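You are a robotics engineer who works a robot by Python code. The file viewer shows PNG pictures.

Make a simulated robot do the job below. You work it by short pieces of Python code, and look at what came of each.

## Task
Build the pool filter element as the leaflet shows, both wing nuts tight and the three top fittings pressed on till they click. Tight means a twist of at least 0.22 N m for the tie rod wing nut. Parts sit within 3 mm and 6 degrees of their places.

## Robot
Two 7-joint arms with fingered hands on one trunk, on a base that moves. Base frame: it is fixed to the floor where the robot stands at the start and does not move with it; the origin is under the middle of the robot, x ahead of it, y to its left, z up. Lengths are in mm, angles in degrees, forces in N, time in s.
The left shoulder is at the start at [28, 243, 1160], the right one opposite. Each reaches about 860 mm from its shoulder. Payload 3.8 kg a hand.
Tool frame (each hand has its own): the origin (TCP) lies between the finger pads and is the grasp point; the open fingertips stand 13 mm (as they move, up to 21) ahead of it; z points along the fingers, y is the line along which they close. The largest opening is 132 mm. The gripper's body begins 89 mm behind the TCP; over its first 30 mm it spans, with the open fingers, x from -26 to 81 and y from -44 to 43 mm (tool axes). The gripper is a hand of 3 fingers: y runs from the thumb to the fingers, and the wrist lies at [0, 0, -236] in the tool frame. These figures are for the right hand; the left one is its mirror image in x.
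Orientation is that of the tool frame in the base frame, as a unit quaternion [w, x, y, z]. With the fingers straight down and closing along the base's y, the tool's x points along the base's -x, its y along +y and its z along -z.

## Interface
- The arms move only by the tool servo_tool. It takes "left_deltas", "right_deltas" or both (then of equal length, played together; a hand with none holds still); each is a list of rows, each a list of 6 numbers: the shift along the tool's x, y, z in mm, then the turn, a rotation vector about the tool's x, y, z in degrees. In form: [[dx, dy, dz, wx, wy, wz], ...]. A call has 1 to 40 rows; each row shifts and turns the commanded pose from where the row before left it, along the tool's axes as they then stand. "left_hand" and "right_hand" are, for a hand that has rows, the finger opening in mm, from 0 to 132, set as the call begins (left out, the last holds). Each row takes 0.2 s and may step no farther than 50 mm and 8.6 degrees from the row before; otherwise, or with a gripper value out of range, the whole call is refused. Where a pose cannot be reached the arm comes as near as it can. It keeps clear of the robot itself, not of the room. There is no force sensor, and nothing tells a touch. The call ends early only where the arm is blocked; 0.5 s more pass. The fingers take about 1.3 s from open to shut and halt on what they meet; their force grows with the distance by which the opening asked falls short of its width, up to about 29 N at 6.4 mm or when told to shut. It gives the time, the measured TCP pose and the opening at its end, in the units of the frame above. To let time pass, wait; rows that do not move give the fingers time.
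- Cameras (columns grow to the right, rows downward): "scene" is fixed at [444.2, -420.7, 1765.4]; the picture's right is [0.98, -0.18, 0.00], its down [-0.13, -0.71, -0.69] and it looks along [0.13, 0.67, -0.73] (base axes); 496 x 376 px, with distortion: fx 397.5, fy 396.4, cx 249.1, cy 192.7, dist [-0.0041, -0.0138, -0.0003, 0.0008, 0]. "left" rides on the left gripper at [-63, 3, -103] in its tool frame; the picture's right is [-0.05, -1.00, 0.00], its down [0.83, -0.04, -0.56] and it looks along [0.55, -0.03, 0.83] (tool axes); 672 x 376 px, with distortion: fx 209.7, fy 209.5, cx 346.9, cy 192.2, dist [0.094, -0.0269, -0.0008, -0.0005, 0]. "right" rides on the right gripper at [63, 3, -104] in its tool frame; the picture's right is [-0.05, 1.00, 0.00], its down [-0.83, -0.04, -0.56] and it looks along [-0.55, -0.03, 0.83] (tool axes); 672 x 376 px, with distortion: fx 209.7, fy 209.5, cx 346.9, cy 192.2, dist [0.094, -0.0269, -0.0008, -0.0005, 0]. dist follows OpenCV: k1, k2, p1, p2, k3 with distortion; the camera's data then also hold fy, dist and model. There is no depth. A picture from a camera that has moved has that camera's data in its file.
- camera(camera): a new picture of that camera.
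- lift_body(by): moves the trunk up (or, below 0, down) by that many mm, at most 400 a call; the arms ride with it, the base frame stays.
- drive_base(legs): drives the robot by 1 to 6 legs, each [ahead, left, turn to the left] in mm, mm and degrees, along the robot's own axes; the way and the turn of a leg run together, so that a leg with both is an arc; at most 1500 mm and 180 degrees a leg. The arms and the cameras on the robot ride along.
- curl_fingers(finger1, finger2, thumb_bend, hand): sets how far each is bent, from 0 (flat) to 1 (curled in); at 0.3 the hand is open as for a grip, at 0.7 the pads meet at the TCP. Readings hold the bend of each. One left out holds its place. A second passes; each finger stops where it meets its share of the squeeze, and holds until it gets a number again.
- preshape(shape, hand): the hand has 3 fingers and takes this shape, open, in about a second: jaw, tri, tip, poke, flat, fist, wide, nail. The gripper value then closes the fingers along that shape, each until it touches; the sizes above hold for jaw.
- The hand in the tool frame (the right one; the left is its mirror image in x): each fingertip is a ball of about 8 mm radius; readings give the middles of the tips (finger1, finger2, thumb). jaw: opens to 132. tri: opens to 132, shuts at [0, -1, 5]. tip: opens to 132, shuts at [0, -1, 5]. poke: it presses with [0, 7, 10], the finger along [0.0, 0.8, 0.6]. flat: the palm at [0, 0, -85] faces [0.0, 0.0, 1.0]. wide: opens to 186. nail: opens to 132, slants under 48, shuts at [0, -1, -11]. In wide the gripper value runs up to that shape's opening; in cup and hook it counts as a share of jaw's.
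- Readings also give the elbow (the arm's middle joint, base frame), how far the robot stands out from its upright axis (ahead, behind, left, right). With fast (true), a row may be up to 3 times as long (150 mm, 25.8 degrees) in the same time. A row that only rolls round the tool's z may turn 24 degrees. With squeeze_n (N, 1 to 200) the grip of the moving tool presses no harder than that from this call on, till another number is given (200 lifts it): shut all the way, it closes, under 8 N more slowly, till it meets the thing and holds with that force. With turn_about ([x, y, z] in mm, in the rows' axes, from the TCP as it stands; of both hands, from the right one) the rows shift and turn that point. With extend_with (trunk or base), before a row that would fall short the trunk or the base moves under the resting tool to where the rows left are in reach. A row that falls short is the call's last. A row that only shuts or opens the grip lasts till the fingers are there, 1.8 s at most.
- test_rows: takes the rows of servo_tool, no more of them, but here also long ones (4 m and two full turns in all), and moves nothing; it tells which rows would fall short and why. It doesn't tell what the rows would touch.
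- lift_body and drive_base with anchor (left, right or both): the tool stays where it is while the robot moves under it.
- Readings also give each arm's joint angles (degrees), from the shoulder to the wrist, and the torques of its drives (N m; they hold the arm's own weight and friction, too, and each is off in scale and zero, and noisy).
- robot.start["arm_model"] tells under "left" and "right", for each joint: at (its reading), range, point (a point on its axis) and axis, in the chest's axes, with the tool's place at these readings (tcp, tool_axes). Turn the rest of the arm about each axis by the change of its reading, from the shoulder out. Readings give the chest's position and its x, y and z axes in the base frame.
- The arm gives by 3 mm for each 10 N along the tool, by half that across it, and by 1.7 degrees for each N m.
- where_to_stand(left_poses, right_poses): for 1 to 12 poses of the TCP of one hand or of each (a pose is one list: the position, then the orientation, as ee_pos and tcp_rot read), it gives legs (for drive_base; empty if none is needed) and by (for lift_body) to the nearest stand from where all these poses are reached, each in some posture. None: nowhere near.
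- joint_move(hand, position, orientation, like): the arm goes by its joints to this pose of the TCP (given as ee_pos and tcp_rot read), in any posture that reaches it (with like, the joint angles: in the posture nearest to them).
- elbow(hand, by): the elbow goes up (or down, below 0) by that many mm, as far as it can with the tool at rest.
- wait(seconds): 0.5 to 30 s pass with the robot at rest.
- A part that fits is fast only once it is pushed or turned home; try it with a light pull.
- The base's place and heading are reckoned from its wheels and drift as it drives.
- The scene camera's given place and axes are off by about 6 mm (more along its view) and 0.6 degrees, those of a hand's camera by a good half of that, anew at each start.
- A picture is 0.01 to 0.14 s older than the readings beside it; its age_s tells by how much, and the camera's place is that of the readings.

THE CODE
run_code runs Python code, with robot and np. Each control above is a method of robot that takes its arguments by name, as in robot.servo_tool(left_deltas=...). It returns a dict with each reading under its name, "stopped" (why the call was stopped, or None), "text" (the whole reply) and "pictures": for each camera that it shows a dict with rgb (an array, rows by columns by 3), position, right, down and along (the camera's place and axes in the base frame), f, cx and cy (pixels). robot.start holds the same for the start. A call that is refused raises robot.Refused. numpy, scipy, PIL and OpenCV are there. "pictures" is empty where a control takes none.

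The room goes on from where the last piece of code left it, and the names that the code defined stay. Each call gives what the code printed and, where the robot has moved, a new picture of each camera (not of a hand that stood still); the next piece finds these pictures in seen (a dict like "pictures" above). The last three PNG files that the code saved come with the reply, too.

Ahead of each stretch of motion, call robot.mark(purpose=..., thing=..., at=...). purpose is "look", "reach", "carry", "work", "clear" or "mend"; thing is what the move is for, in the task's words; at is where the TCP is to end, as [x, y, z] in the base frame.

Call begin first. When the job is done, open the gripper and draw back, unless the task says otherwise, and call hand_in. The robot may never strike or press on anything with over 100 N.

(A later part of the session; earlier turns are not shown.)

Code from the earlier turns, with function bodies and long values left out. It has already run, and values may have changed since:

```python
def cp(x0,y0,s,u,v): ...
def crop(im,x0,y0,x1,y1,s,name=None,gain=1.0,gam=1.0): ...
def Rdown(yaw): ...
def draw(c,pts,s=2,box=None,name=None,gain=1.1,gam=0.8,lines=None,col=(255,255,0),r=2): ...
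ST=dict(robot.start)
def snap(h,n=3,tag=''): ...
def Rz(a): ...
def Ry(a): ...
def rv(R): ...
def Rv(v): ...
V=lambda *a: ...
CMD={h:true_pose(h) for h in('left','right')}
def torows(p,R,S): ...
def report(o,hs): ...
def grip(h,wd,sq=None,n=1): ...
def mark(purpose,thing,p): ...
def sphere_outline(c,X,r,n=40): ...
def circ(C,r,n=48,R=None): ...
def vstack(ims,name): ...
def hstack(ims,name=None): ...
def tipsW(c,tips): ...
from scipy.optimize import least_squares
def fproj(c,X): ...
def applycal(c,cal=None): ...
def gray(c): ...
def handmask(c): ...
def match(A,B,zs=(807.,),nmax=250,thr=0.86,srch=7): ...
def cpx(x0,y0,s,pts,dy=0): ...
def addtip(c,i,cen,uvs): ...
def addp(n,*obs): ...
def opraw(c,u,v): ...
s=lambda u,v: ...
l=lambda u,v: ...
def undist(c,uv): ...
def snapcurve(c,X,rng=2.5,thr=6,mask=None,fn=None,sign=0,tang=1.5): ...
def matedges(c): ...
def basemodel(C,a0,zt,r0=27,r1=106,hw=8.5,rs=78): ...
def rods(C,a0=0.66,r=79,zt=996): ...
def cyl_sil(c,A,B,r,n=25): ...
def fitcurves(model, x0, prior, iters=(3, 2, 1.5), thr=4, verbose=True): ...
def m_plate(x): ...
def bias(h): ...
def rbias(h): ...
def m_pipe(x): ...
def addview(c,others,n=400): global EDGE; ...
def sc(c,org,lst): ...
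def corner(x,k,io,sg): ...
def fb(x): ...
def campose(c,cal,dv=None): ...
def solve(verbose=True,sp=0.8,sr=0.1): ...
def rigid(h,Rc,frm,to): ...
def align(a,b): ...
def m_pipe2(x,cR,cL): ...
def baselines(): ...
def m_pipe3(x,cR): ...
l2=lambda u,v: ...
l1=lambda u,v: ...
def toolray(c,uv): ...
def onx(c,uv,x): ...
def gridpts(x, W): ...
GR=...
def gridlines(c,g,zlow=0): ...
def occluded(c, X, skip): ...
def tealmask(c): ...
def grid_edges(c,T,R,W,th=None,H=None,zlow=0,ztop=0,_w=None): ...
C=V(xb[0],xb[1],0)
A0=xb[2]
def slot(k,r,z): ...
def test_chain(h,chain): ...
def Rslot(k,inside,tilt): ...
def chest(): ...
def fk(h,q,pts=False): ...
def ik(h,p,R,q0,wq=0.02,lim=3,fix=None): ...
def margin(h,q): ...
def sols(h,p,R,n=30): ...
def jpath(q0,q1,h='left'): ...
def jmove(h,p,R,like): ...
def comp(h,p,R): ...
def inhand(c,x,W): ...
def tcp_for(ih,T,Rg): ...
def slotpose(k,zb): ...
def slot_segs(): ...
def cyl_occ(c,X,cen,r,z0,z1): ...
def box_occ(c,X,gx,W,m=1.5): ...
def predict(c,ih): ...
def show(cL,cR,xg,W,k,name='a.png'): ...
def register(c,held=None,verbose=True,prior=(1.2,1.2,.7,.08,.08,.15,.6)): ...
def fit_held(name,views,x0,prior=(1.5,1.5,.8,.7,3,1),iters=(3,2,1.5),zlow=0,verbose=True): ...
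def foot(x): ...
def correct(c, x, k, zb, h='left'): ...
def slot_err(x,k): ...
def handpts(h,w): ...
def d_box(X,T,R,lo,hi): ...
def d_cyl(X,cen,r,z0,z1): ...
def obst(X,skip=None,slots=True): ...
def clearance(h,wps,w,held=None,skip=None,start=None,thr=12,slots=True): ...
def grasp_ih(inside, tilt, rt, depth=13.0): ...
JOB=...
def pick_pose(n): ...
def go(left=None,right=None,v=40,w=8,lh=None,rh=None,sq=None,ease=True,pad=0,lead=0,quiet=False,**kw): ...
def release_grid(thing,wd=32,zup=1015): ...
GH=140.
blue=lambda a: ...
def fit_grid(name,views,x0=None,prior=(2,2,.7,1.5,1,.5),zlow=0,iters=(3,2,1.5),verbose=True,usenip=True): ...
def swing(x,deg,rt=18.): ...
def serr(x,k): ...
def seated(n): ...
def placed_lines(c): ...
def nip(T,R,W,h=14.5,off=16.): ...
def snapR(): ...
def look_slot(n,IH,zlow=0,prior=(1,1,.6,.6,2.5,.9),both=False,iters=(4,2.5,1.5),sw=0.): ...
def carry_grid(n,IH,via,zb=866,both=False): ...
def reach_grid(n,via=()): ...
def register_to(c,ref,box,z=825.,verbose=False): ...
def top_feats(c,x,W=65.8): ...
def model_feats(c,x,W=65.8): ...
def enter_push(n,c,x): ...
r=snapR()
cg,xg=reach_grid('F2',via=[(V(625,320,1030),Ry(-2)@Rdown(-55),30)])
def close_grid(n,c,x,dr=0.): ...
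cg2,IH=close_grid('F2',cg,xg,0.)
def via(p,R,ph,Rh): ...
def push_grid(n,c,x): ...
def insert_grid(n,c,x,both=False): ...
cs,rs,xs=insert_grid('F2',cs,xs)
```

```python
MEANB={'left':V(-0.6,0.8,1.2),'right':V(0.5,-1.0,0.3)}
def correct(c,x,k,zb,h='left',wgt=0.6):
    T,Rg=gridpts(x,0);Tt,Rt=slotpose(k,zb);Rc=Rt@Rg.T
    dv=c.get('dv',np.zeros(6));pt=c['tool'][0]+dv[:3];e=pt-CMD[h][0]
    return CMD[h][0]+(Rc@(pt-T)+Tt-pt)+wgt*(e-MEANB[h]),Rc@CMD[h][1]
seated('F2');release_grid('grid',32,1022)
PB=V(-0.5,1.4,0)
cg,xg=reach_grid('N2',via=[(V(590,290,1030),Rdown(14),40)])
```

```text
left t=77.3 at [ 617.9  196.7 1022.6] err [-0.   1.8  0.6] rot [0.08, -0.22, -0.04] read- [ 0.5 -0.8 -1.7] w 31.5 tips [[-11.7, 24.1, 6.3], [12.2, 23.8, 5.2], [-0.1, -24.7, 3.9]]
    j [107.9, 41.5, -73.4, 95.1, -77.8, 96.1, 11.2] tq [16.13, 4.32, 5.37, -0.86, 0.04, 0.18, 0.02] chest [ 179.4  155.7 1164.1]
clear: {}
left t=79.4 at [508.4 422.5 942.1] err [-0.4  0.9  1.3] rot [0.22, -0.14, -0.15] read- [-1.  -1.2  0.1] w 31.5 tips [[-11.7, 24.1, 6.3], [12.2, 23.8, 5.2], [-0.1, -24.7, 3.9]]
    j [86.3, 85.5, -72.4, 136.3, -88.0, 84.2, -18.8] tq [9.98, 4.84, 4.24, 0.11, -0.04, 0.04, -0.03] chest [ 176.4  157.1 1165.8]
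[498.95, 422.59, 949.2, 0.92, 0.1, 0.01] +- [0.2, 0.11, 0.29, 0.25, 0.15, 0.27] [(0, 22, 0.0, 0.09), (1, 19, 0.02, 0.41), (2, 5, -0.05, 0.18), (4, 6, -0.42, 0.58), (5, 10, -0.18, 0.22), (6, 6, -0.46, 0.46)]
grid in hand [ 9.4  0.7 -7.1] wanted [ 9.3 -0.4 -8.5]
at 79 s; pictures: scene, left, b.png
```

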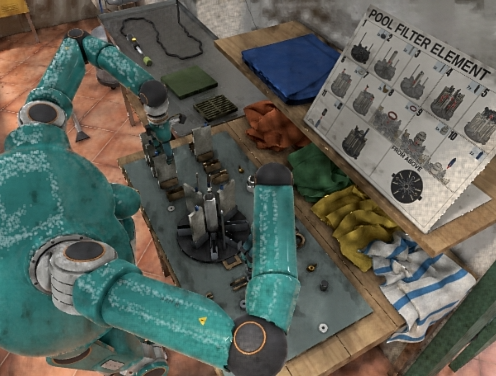

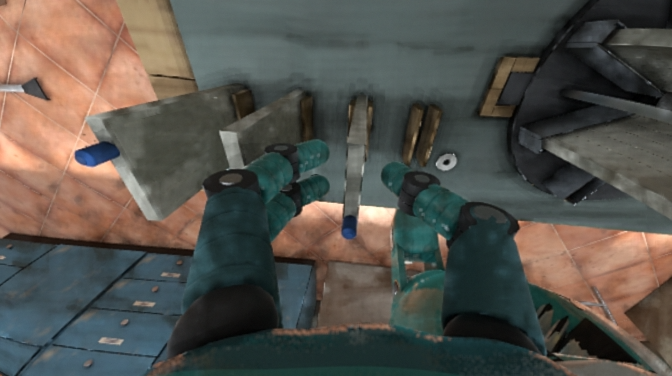

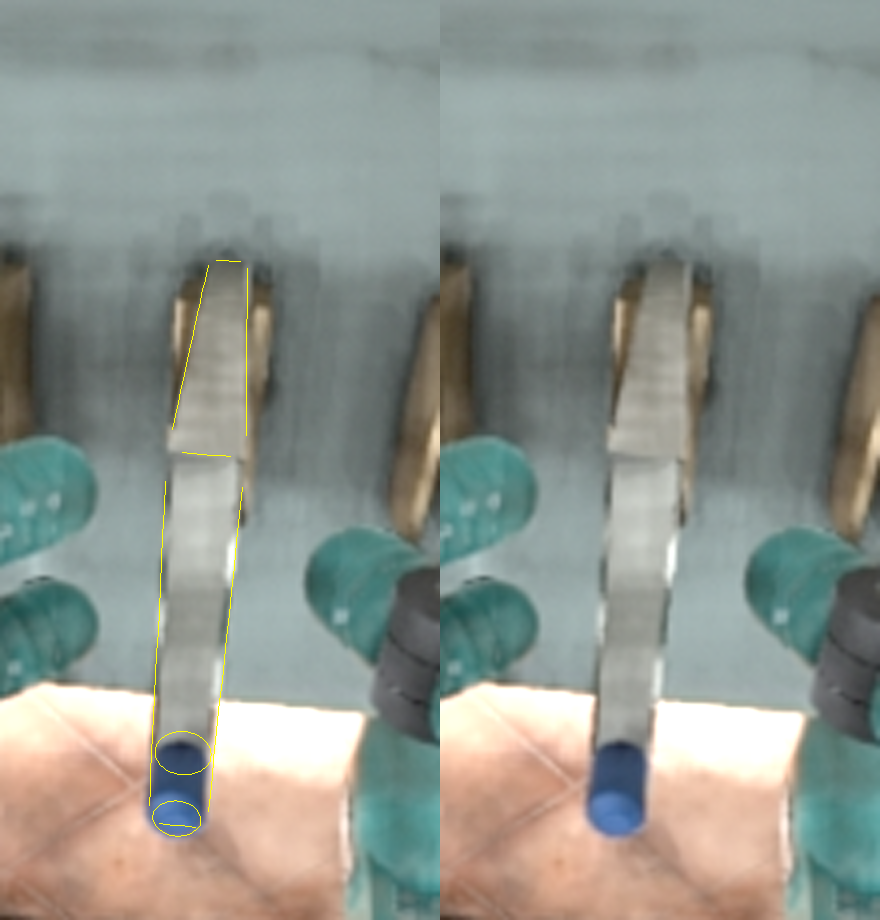

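```python
BIAS_SLOT=V(-0.6,1.3,1.2)
cg2,IH=close_grid('N2',cg,xg,0.)
def via(p,R,ph,Rh):
    return [(V(p[0],p[1],1003),R,14),(V(p[0]+12,p[1]-55,1141),R,45),(V(ph[0],ph[1],1141),Rh,35)]
cs,rs,xs=carry_grid('N2',IH,via)
```

```text
w 7.8 in hand [ 9.2 -0.1 -8.7] [-0.   0.1 -0.1]
clear: {'load-slots': 12.8}
left t=84.3 at [620.8 138.7 997.8] err [1.9 1.9 1.7] rot [0.11, -0.22, 0.34] read- [-1.4  0.  -1.5] w 5.4 tips [[-11.8, 11.2, 5.4], [12.3, 10.7, 4.8], [0.2, -9.5, 4.2]]
    j [112.5, 33.0, -80.9, 91.1, -79.5, 88.5, -30.5] tq [15.88, 5.18, 5.72, -1.51, -0.1, -0.01, -0.05] chest [ 177.9  156.6 1165. ]
regR 120 [-0.74, 0.74, 0.98, -0.16, 0.0, -0.05] 0.17
reg left 28 dv [-0.64, 0.44, 0.04, 0.01, 0.01, -0.01, 0.35] mad 0.12
pred foot radial 3.1 lateral 2.0 z 866.4 | yaw 0.3 lean 0.2 pitch -0.8
fit  foot radial 0.7 lateral 2.9 z 866.3 | yaw -0.2 lean 0.3 pitch 0.5
at 84 s; pictures: scene, left, a.png
```

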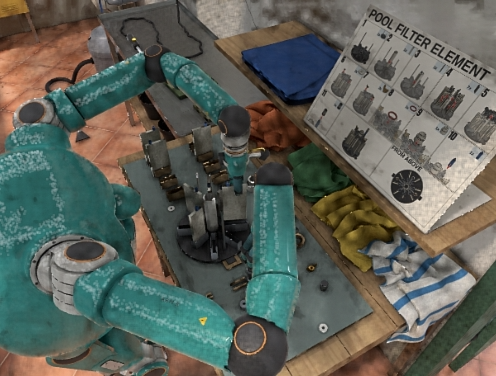

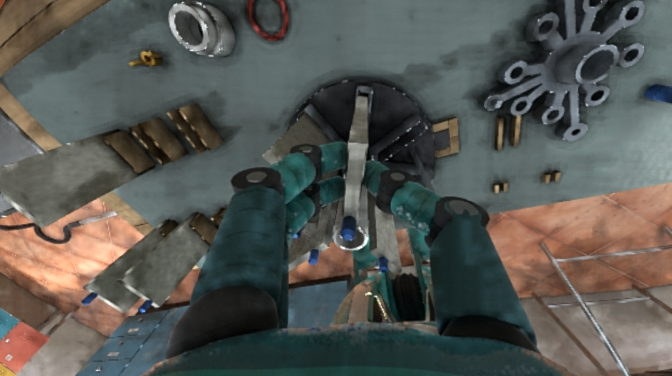

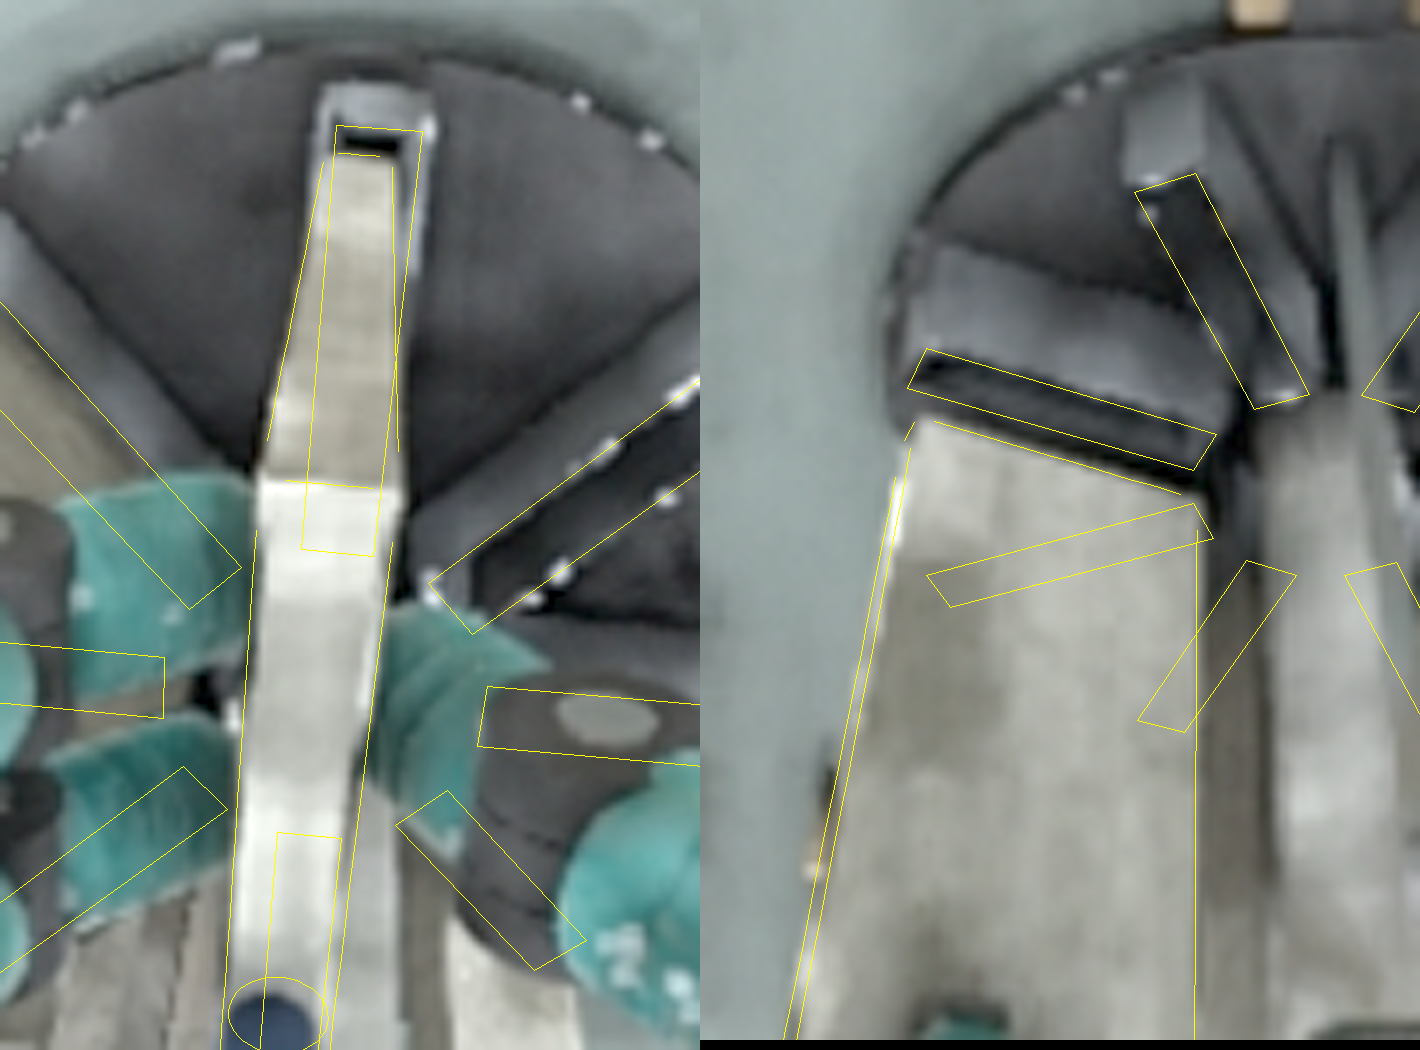

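```python
cs,rs,xs=insert_grid('N2',cs,xs)
```

```text
regR 120 [-0.39, 0.3, 0.98, -0.0, 0.07, -0.07] 0.17
reg left 38 dv [-1.94, -0.05, 0.05, -0.0, 0.02, 0.0, 0.29] mad 0.16
pred foot radial -0.3 lateral 1.5 z 852.6 | yaw -0.2 lean 0.2 pitch 0.1
fit  foot radial -0.6 lateral 1.1 z 852.6 | yaw -0.2 lean -0.1 pitch 0.3
left t=86.8 at [617.9 135.6 950.2] err [ 0.2 -0.5  2.8] rot [0.36, 0.09, -0.05] read- [-0.9 -0.3 -0.4] w 5.5 tips [[-11.8, 11.2, 5.4], [11.1, 11.9, 3.8], [0.2, -9.5, 4.2]]
    j [108.6, 31.6, -83.4, 92.8, -84.0, 84.4, -28.3] tq [14.27, 3.97, 4.37, -0.59, -0.18, -0.22, 0.01] chest [ 177.5  156.7 1165.1]
regR 120 [-0.34, 0.4, 1.21, -0.1, 0.06, -0.09] 0.19
reg left 19 dv [-0.5, 0.13, 0.0, 0.0, 0.0, -0.0, 0.28] mad 0.16
pred foot radial -0.1 lateral -1.8 z 818.6 | yaw -0.2 lean -0.0 pitch 0.2
fit  foot radial 0.4 lateral -0.3 z 818.9 | yaw -0.2 lean 0.6 pitch 0.0
at 87 s; pictures: scene, left, a.png
```

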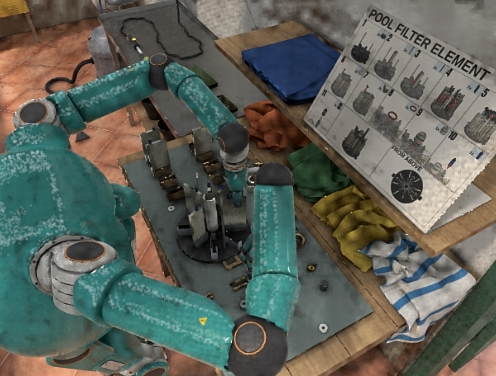

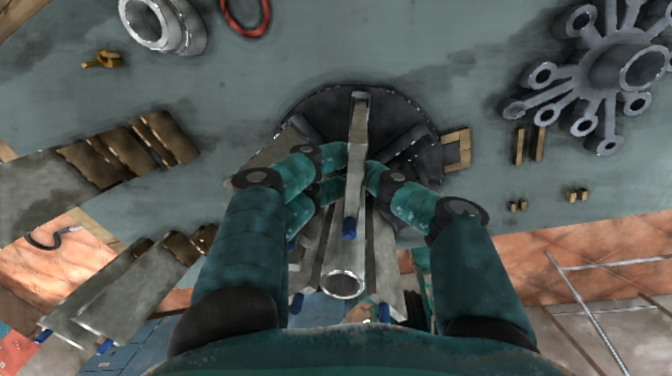

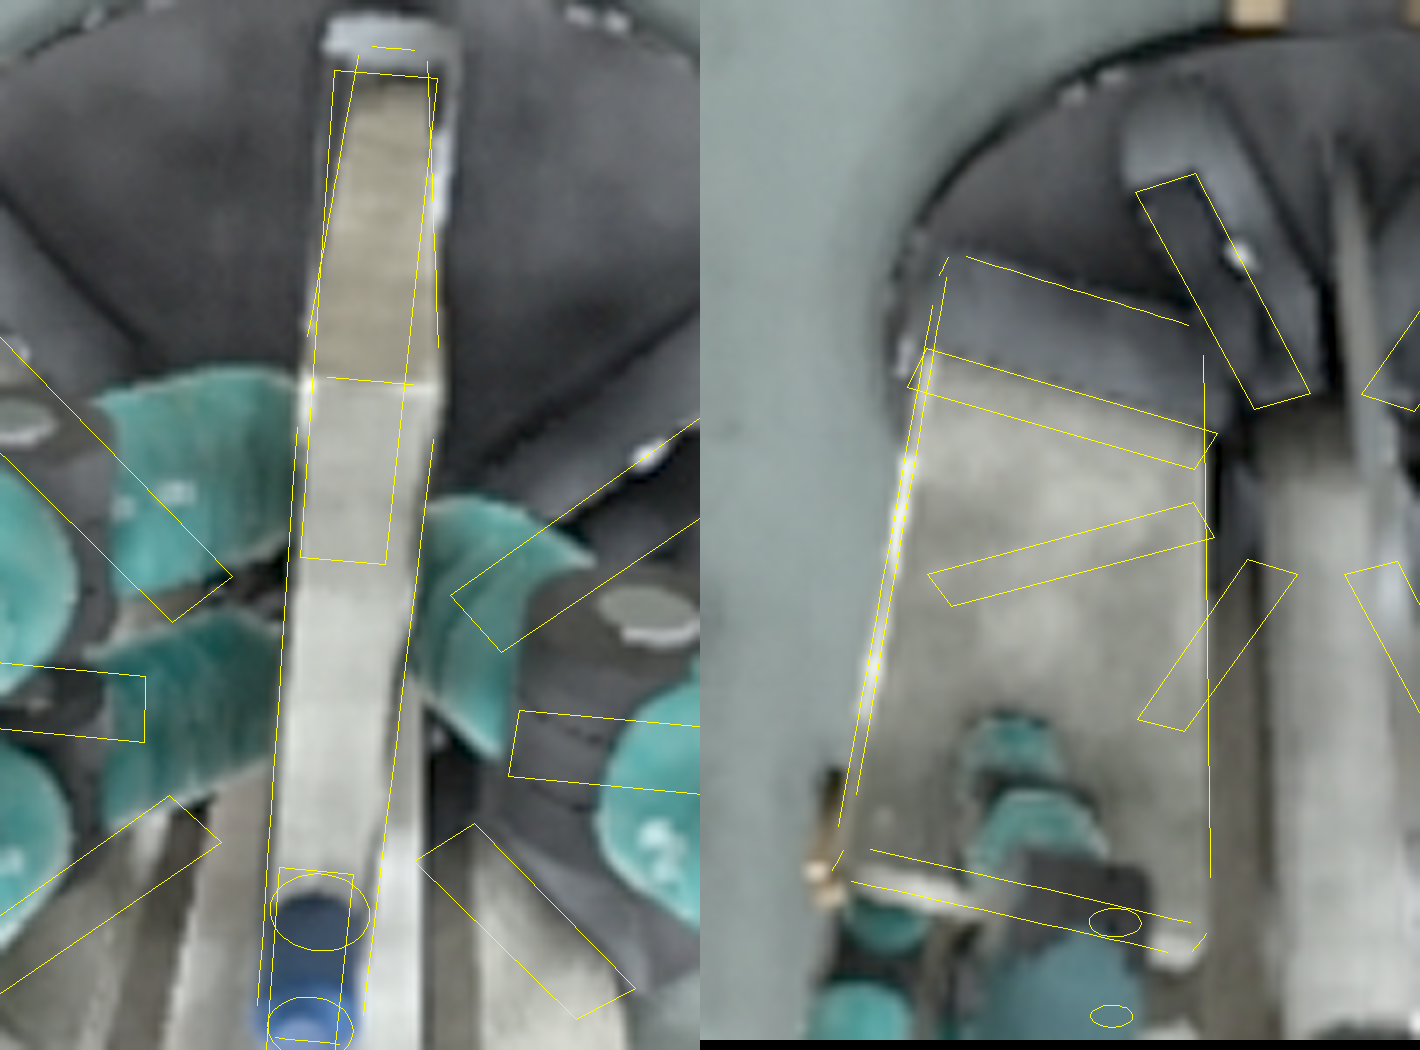

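```python
def insert_grid(n,c,x,both=False):
    k=JOB[n][0];IH=inhand(c,x,65.8)
    go(left=[correct(c,x,k,856.5)],v=8,w=2,quiet=True)
    c,r,x=look_slot(n,IH,prior=(.8,.8,.4,.5,1.5,.6),both=both,iters=(2.5,1.5));e,ya=serr(x,k)
    if abs(e[0])>2.4 or abs(e[1])>2.4 or abs(ya)>1.5: print('NOT inserted');return c,r,x
    return push_grid(n,c,x)
seated('N2');release_grid('grid',32,1025)
cg,xg=reach_grid('N3',via=[(V(590,260,1040),Ry(4)@Rdown(-12),40)])
```

```text
left t=89.3 at [ 620.   138.2 1025.4] err [2.2 2.1 0.4] rot [0.33, 0.12, -0.07] read- [-1.5 -1.4  0.1] w 31.8 tips [[-12.2, 23.5, 6.0], [12.0, 24.2, 4.8], [-0.5, -24.6, 3.4]]
    j [114.5, 33.7, -78.7, 90.8, -77.8, 91.0, -30.6] tq [16.37, 4.69, 5.25, -1.02, -0.06, 0.11, -0.05] chest [ 177.9  156.5 1164.9]
clear: {}
left t=92.4 at [518.9 488.2 941.2] err [0.8 2.2 1.5] rot [0.12, 0.23, -0.02] read- [-0.7  0.  -2.4] w 31.8 tips [[-12.2, 23.5, 6.0], [12.0, 24.2, 4.8], [-0.5, -24.6, 3.4]]
    j [94.6, 90.7, -85.1, 122.1, -76.4, 86.3, -39.9] tq [10.06, 4.13, 4.65, -0.93, 0.12, 0.29, -0.04] chest [ 179.9  155.  1161.5]
[496.93, 486.39, 949.22, 0.91, -0.21, -0.08] +- [0.36, 0.12, 0.29, 0.26, 0.14, 0.29] [(0, 19, -0.1, 0.15), (1, 18, 0.11, 0.37), (2, 5, -0.08, 0.18), (4, 7, 0.48, 0.48), (5, 9, -0.51, 0.52), (6, 6, -0.43, 0.43), (7, 6, 0.85, 0.85)]
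grid in hand [23.1 -1.3 -3.3] wanted [20.8 -0.6 -5.4]
at 92 s; pictures: scene, left, b.png
```

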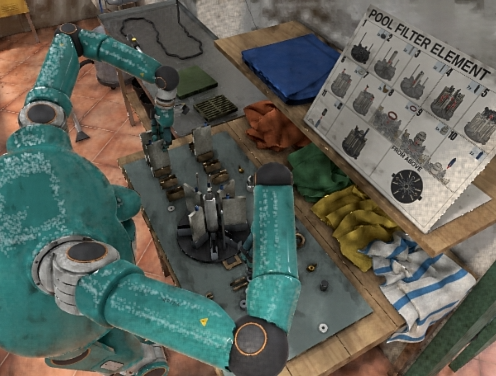

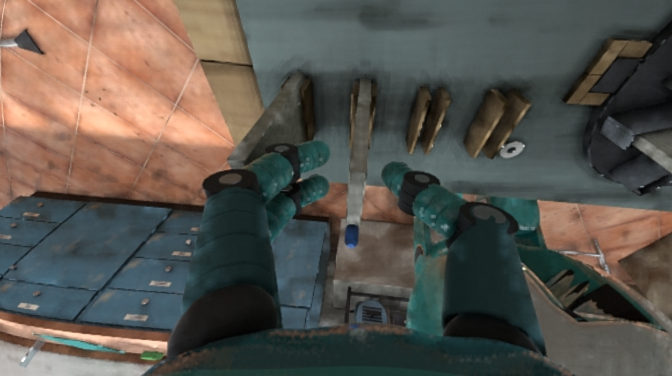

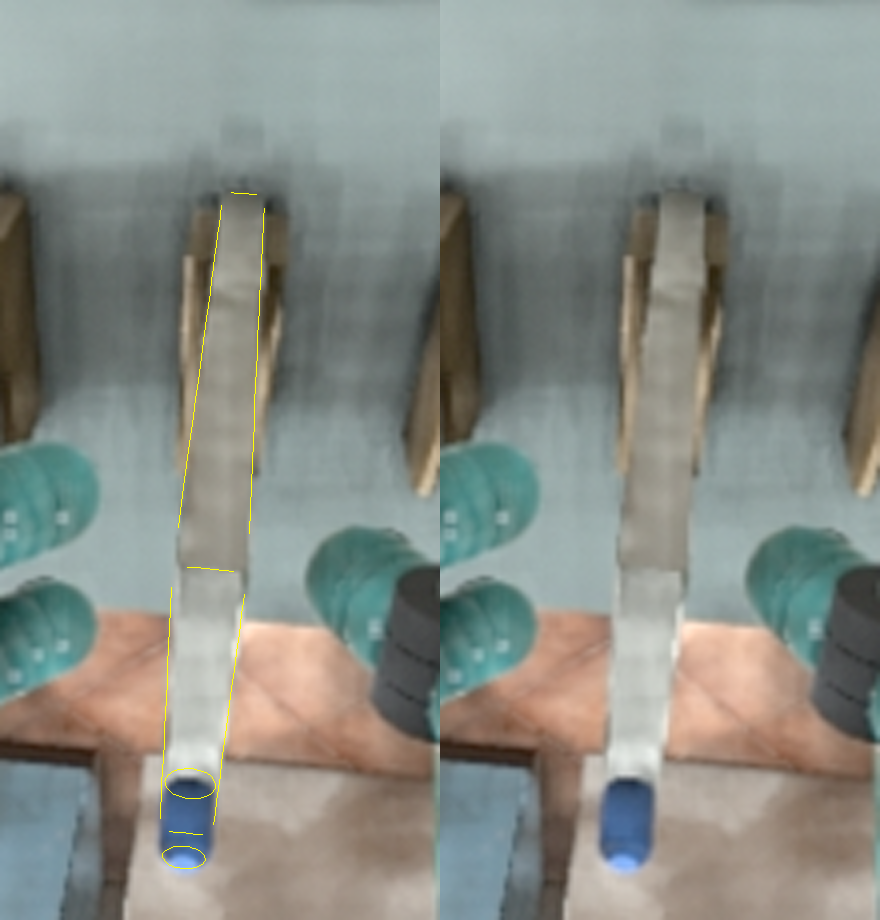

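```python
BIAS_SLOT=V(0.3,1.3,1.2)
cg2,IH=close_grid('N3',cg,xg,0.)
def via(p,R,ph,Rh):
    return [(V(p[0],p[1],1003),R,14),(V(p[0]+10,p[1]-90,1139),Ry(-5)@R,55),(V(560,200,1139),Rv(rv(Rh@Rdown(-60).T)*0)@Rdown(-52),40),(V(ph[0],ph[1],1137),Rh,28)]
cs,rs,xs=carry_grid('N3',IH,via)
```

```text
w 6.5 in hand [20.6  1.2 -5.8] [ 0.3  0.2 -0.2]
clear: {'hand-rodR': 5.8, 'load-rodL': 9.4, 'load-slots': 12.8}
left t=97.9 at [581.   86.6 993.6] err [ 0.7  1.4 -1.2] rot [0.04, -0.33, 0.05] read- [-1.7  0.8 -2.1] w 6.5 tips [[-12.0, 12.3, 4.6], [11.8, 12.1, 4.9], [0.1, -9.1, 3.2]]
    j [121.7, 19.4, -89.0, 82.2, -70.4, 90.0, -72.9] tq [14.91, 6.99, 4.77, -2.19, -0.09, 0.27, -0.02] chest [ 178.8  155.2 1164.4]
regR 120 [-0.56, 0.42, 1.27, -0.09, 0.03, -0.08] 0.19
reg left 18 dv [-0.38, 0.9, 0.1, 0.01, 0.01, -0.01, 0.22] mad 0.23
pred foot radial 2.2 lateral 1.1 z 863.3 | yaw 0.0 lean 0.3 pitch -1.4
fit  foot radial 2.3 lateral 0.6 z 863.2 | yaw 0.3 lean 0.1 pitch -1.3
at 98 s; pictures: scene, left, a.png
```

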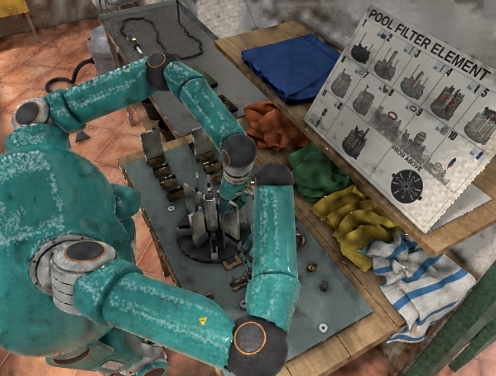

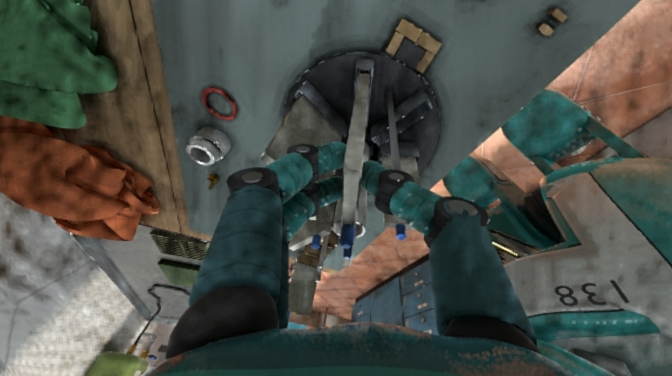

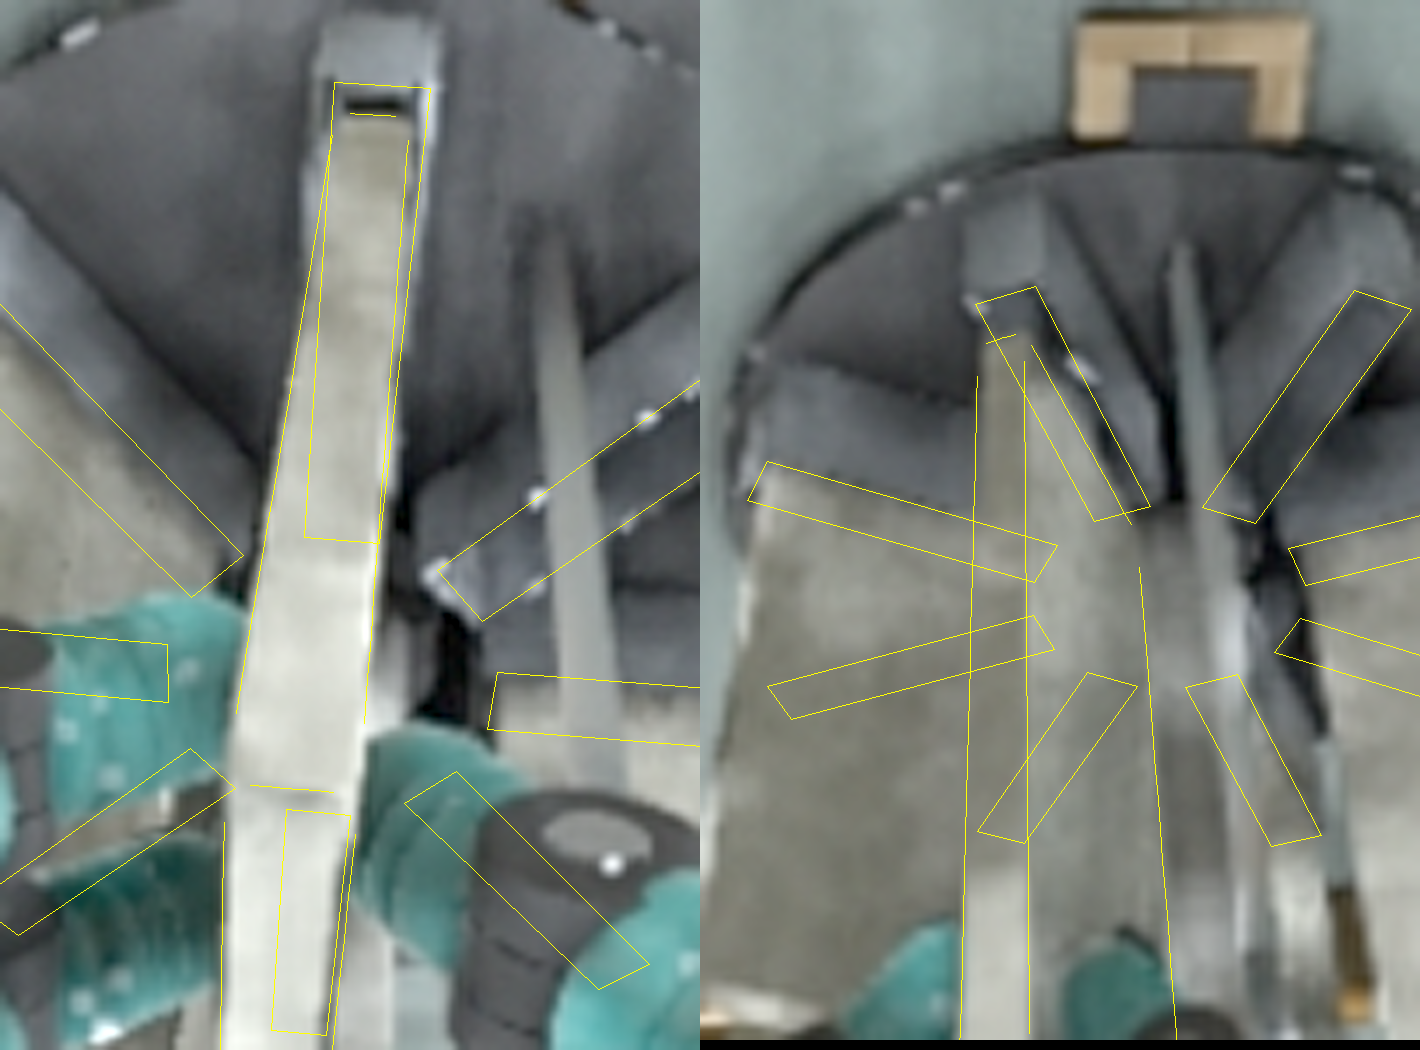

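```python
cs,rs,xs=insert_grid('N3',cs,xs)
```

```text
regR 120 [-0.75, 0.11, 1.13, -0.0, 0.0, -0.14] 0.13
reg left 19 dv [0.32, 0.31, -0.03, 0.0, -0.0, 0.0, 0.32] mad 0.21
pred foot radial -0.9 lateral 0.5 z 856.3 | yaw -0.2 lean -0.2 pitch 0.2
fit  foot radial -0.9 lateral -0.0 z 856.3 | yaw -0.1 lean -0.4 pitch 0.4
left t=100.5 at [580.5  86.9 950.6] err [0.1 1.2 4.9] rot [0.22, -0.23, 0.28] read- [ 0.9 -0.7 -1.9] w 6.9 tips [[-12.7, 10.1, 4.6], [11.5, 9.9, 3.6], [0.2, -4.6, 0.8]]
    j [118.2, 16.7, -91.6, 81.2, -73.5, 87.7, -72.2] tq [11.19, 4.16, 2.44, -0.98, 0.0, -0.68, 0.02] chest [ 178.4  155.4 1164.3]
regR 120 [-0.52, 0.28, 1.13, -0.02, 0.06, -0.12] 0.19
reg left 8 dv [0.59, -0.93, -0.25, -0.01, -0.01, 0.02, 0.04] mad 0.15
pred foot radial 1.4 lateral 0.6 z 820.2 | yaw 0.4 lean 0.1 pitch -0.0
fit  foot radial 3.3 lateral 0.3 z 821.9 | yaw 0.6 lean -0.7 pitch -0.6
at 100 s; pictures: scene, left, a.png
```

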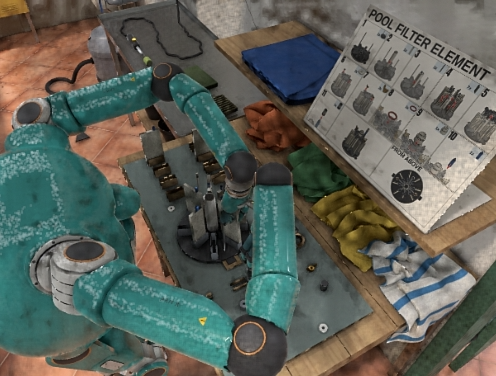

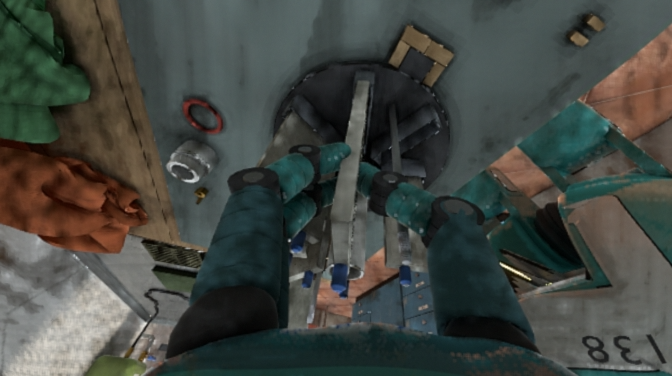

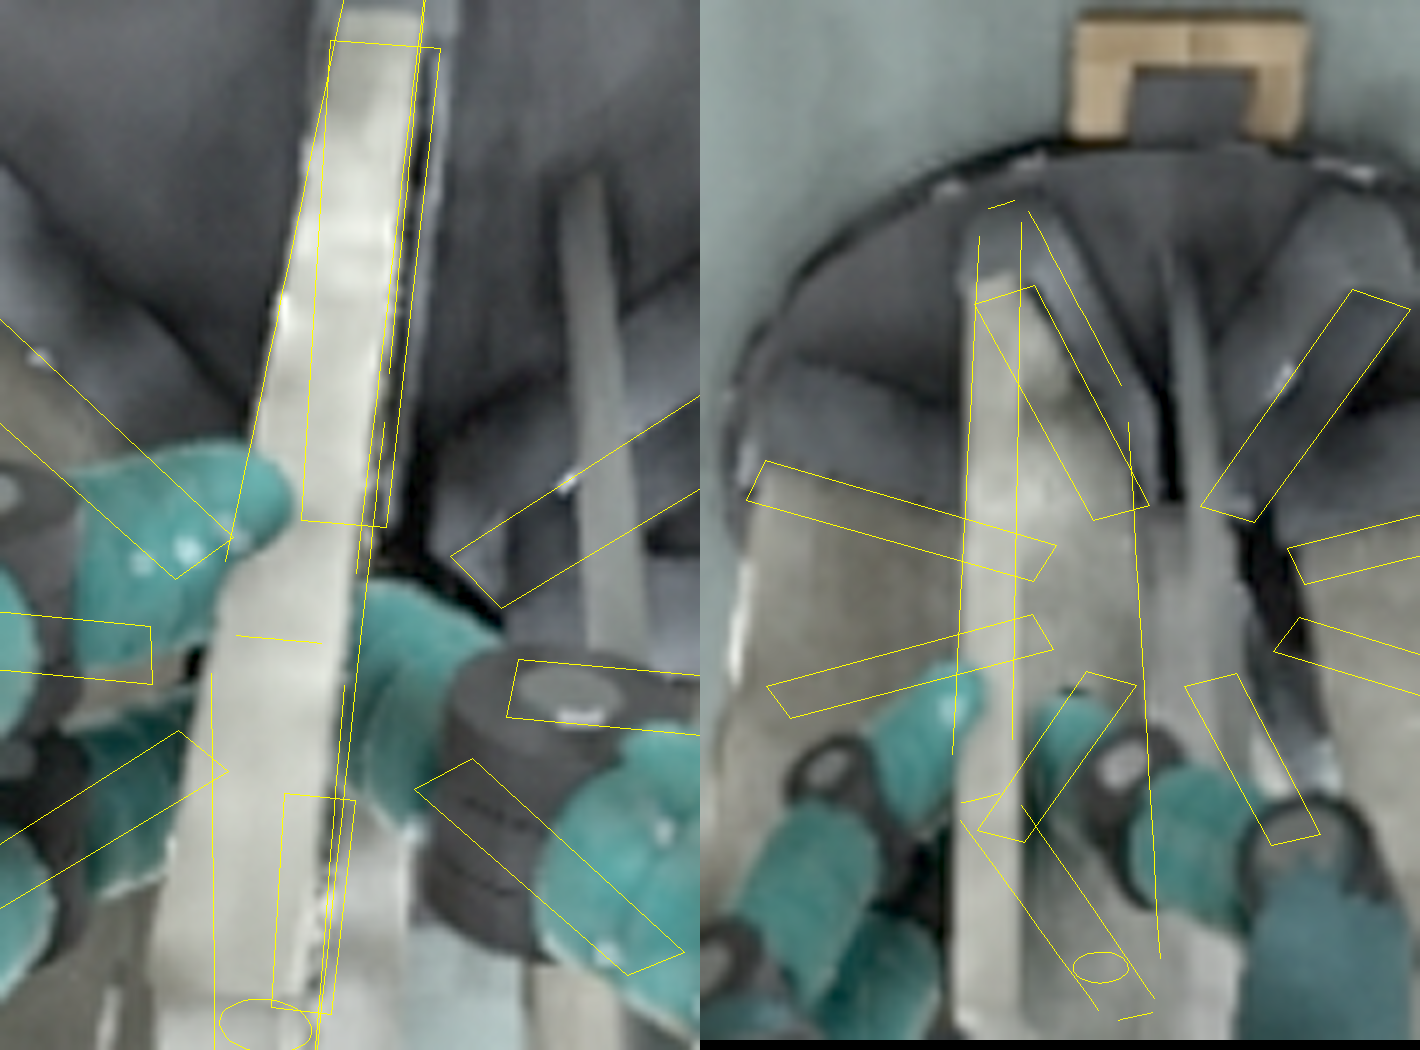

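```python
cs=applycal(snap('left',6));rs=snapR();S_=applycal(snap('scene',6));cs['dv']=V(0,0.3,0,0,0,0);applycal(cs)
hstack([crop(cs['rgb'],285,50,435,330,4.5,None,1.5,.7),crop(rs['rgb'],300,190,420,376,6.8,None,1.5,.7)],'a.png')
crop(S_['rgb'],185,150,275,270,10,'b.png',1.4,.7)
```

```text
regR 120 [-0.54, 0.28, 1.13, -0.02, 0.05, -0.12] 0.19
at 100 s; pictures: a.png, b.png
```

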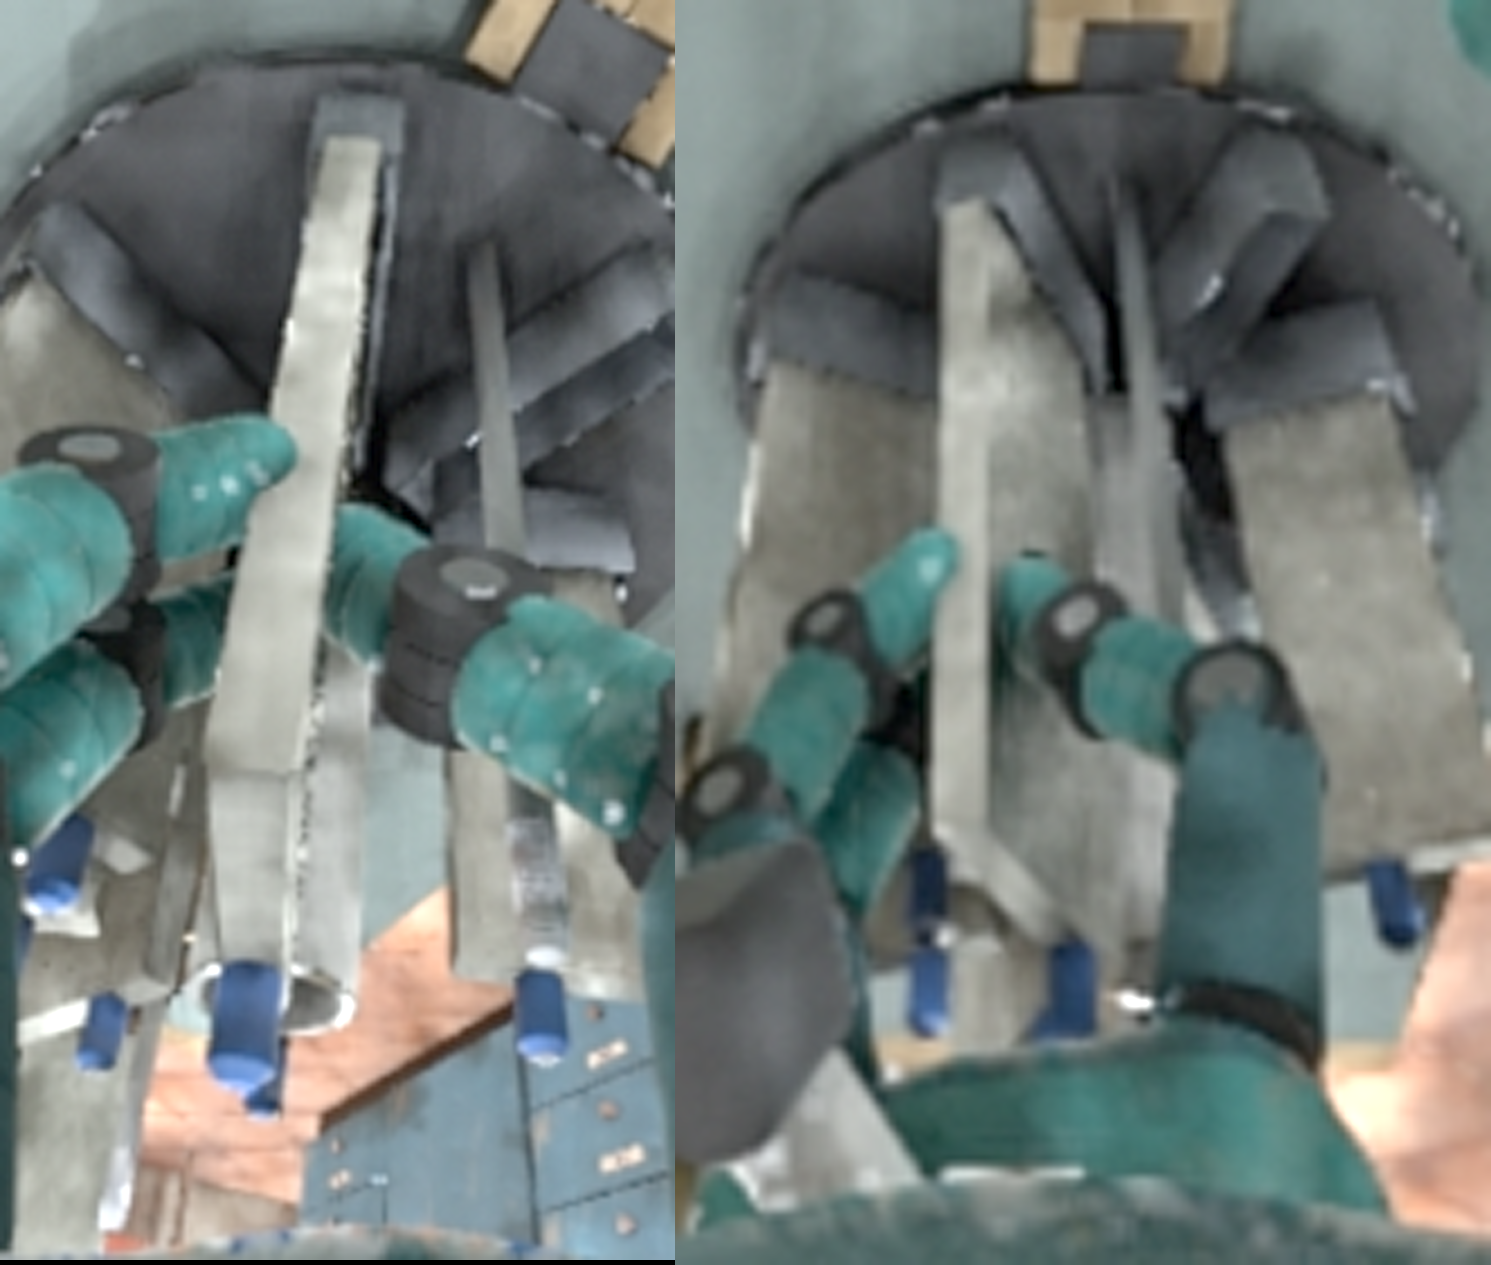

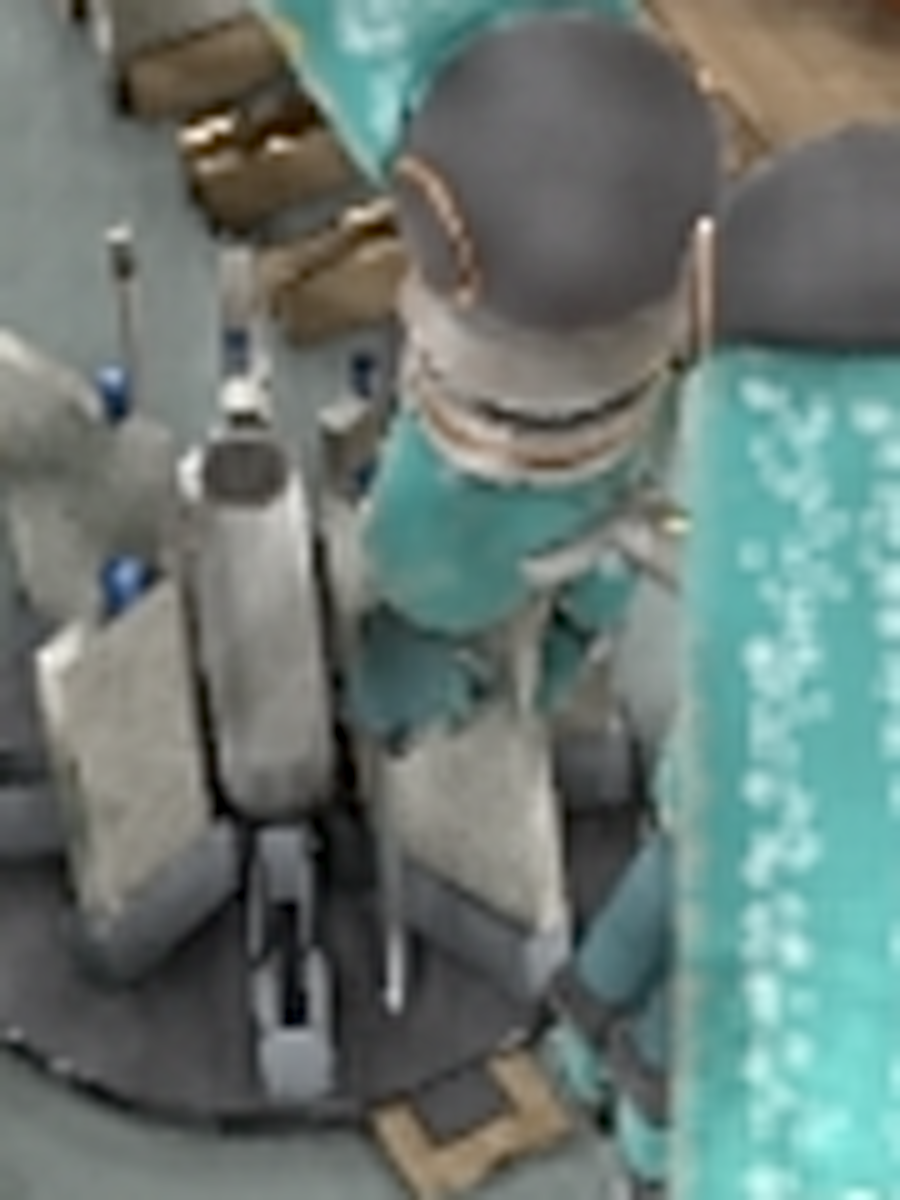

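```python
W=65.8;hw=W/2
OB=[(cs,cp(285,50,4.5,327,138),(hw,5,-GH)),(cs,cp(285,50,4.5,378,141),(hw,-5,-GH)),(cs,cp(285,50,4.5,212,769),(hw,5,0)),(cs,cp(285,50,4.5,297,772),(hw,-5,0)),(cs,cp(285,50,4.5,241,1080),(-hw+16,0,14.5)),
(rs,cp(300,190,6.8,945-675,208),(hw,5,-GH)),(rs,cp(300,190,6.8,985-675,197),(hw,-5,-GH)),(rs,cp(300,190,6.8,935-675,832),(hw,5,0)),(rs,cp(300,190,6.8,987-675,820),(hw,-5,0)),(S_,cp(185,150,10,362,362),(-hw+16,0,14.5))]
def f(x):
    T,R=gridpts(x,W);return np.concatenate([fproj(c,T+R@V(*q))-uv for c,uv,q in OB])
x0=np.r_[slot(6,60,990),A0+292.5,0,-4];so=least_squares(f,x0,loss='soft_l1');x=so.x;print(x,np.round(so.fun,1));print(slot_err(x,6))
xs=fit_held('N3',[cs,rs],x,prior=(1,1,1,1,.7,.7),zlow=6,iters=(2,1.5));print(slot_err(xs,6))
T,R=gridpts(xs,W);Z=Rz(A0+292.5)
for nm,q in (('outer foot',(hw,0,-GH)),('inner foot',(-hw,0,-GH)),('outer top',(hw,0,0)),('inner top',(-hw,0,0))): print(nm,Z.T@(T+R@V(*q)-C))
p,Rt=cs['tool']
for t in ST['left_fingertips']: print('tip in grid',R.T@(p+Rt@V(*t)-T),'in slot frame',Z.T@(p+Rt@V(*t)-C))
g=dict(x=xs,W=W)
hstack([draw(cs,None,4.5,(285,50,435,330),None,1.5,.7,lines=gridlines(cs,g)+baselines()[5:8]),draw(rs,None,6.8,(300,190,420,376),None,1.5,.7,lines=gridlines(rs,g)+baselines()[5:8])],'a.png')
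```

```text
[573.9 110.1 987.6 294.2  -0.8  -3.8] [-0.4 -0.2  0.1 -0.2 -2.5 -1.3  1.2  0.3 -0.  -0.4  0.7  1.2  0.3  1.1  0.1  0.8  0.8  0.8 -0.1 10.2]
foot radial 3.9 lateral 0.4 z 847.9 | yaw 0.9 lean -0.8 pitch -3.8
[574.04, 109.21, 987.72, 293.85, -0.6, -4.54] +- [0.18, 0.49, 0.39, 0.2, 0.15, 0.4] [(0, 13, 0.13, 0.23), (1, 5, -0.02, 0.14), (2, 10, -0.13, 0.35), (4, 10, 0.19, 0.19), (5, 6, 0.12, 0.19), (6, 2, 0.59, 0.79), (7, 13, -0.24, 0.24), (8, 3, -0.21, 0.61), (9, 10, 0.04, 0.17), (10, 1, -1.45, 1.45), (11, 10, 0.01, 0.06)]
foot radial 6.6 lateral 0.7 z 848.2 | yaw 0.6 lean -0.6 pitch -4.5
outer foot [106.1   1.1 850.8]
inner foot [ 40.5   0.4 845.6]
outer top [ 95.    2.4 990.3]
inner top [ 29.4   1.7 985.1]
tip in grid [ 31.1   7.7 -46.1] in slot frame [ 96.8   9.6 944.2]
tip in grid [  8.3   7.6 -37.9] in slot frame [ 73.5   9.4 950.5]
tip in grid [ 19.4  -7.2 -40. ] in slot frame [ 84.8  -5.3 949.5]
at 100 s; pictures: a.png
```

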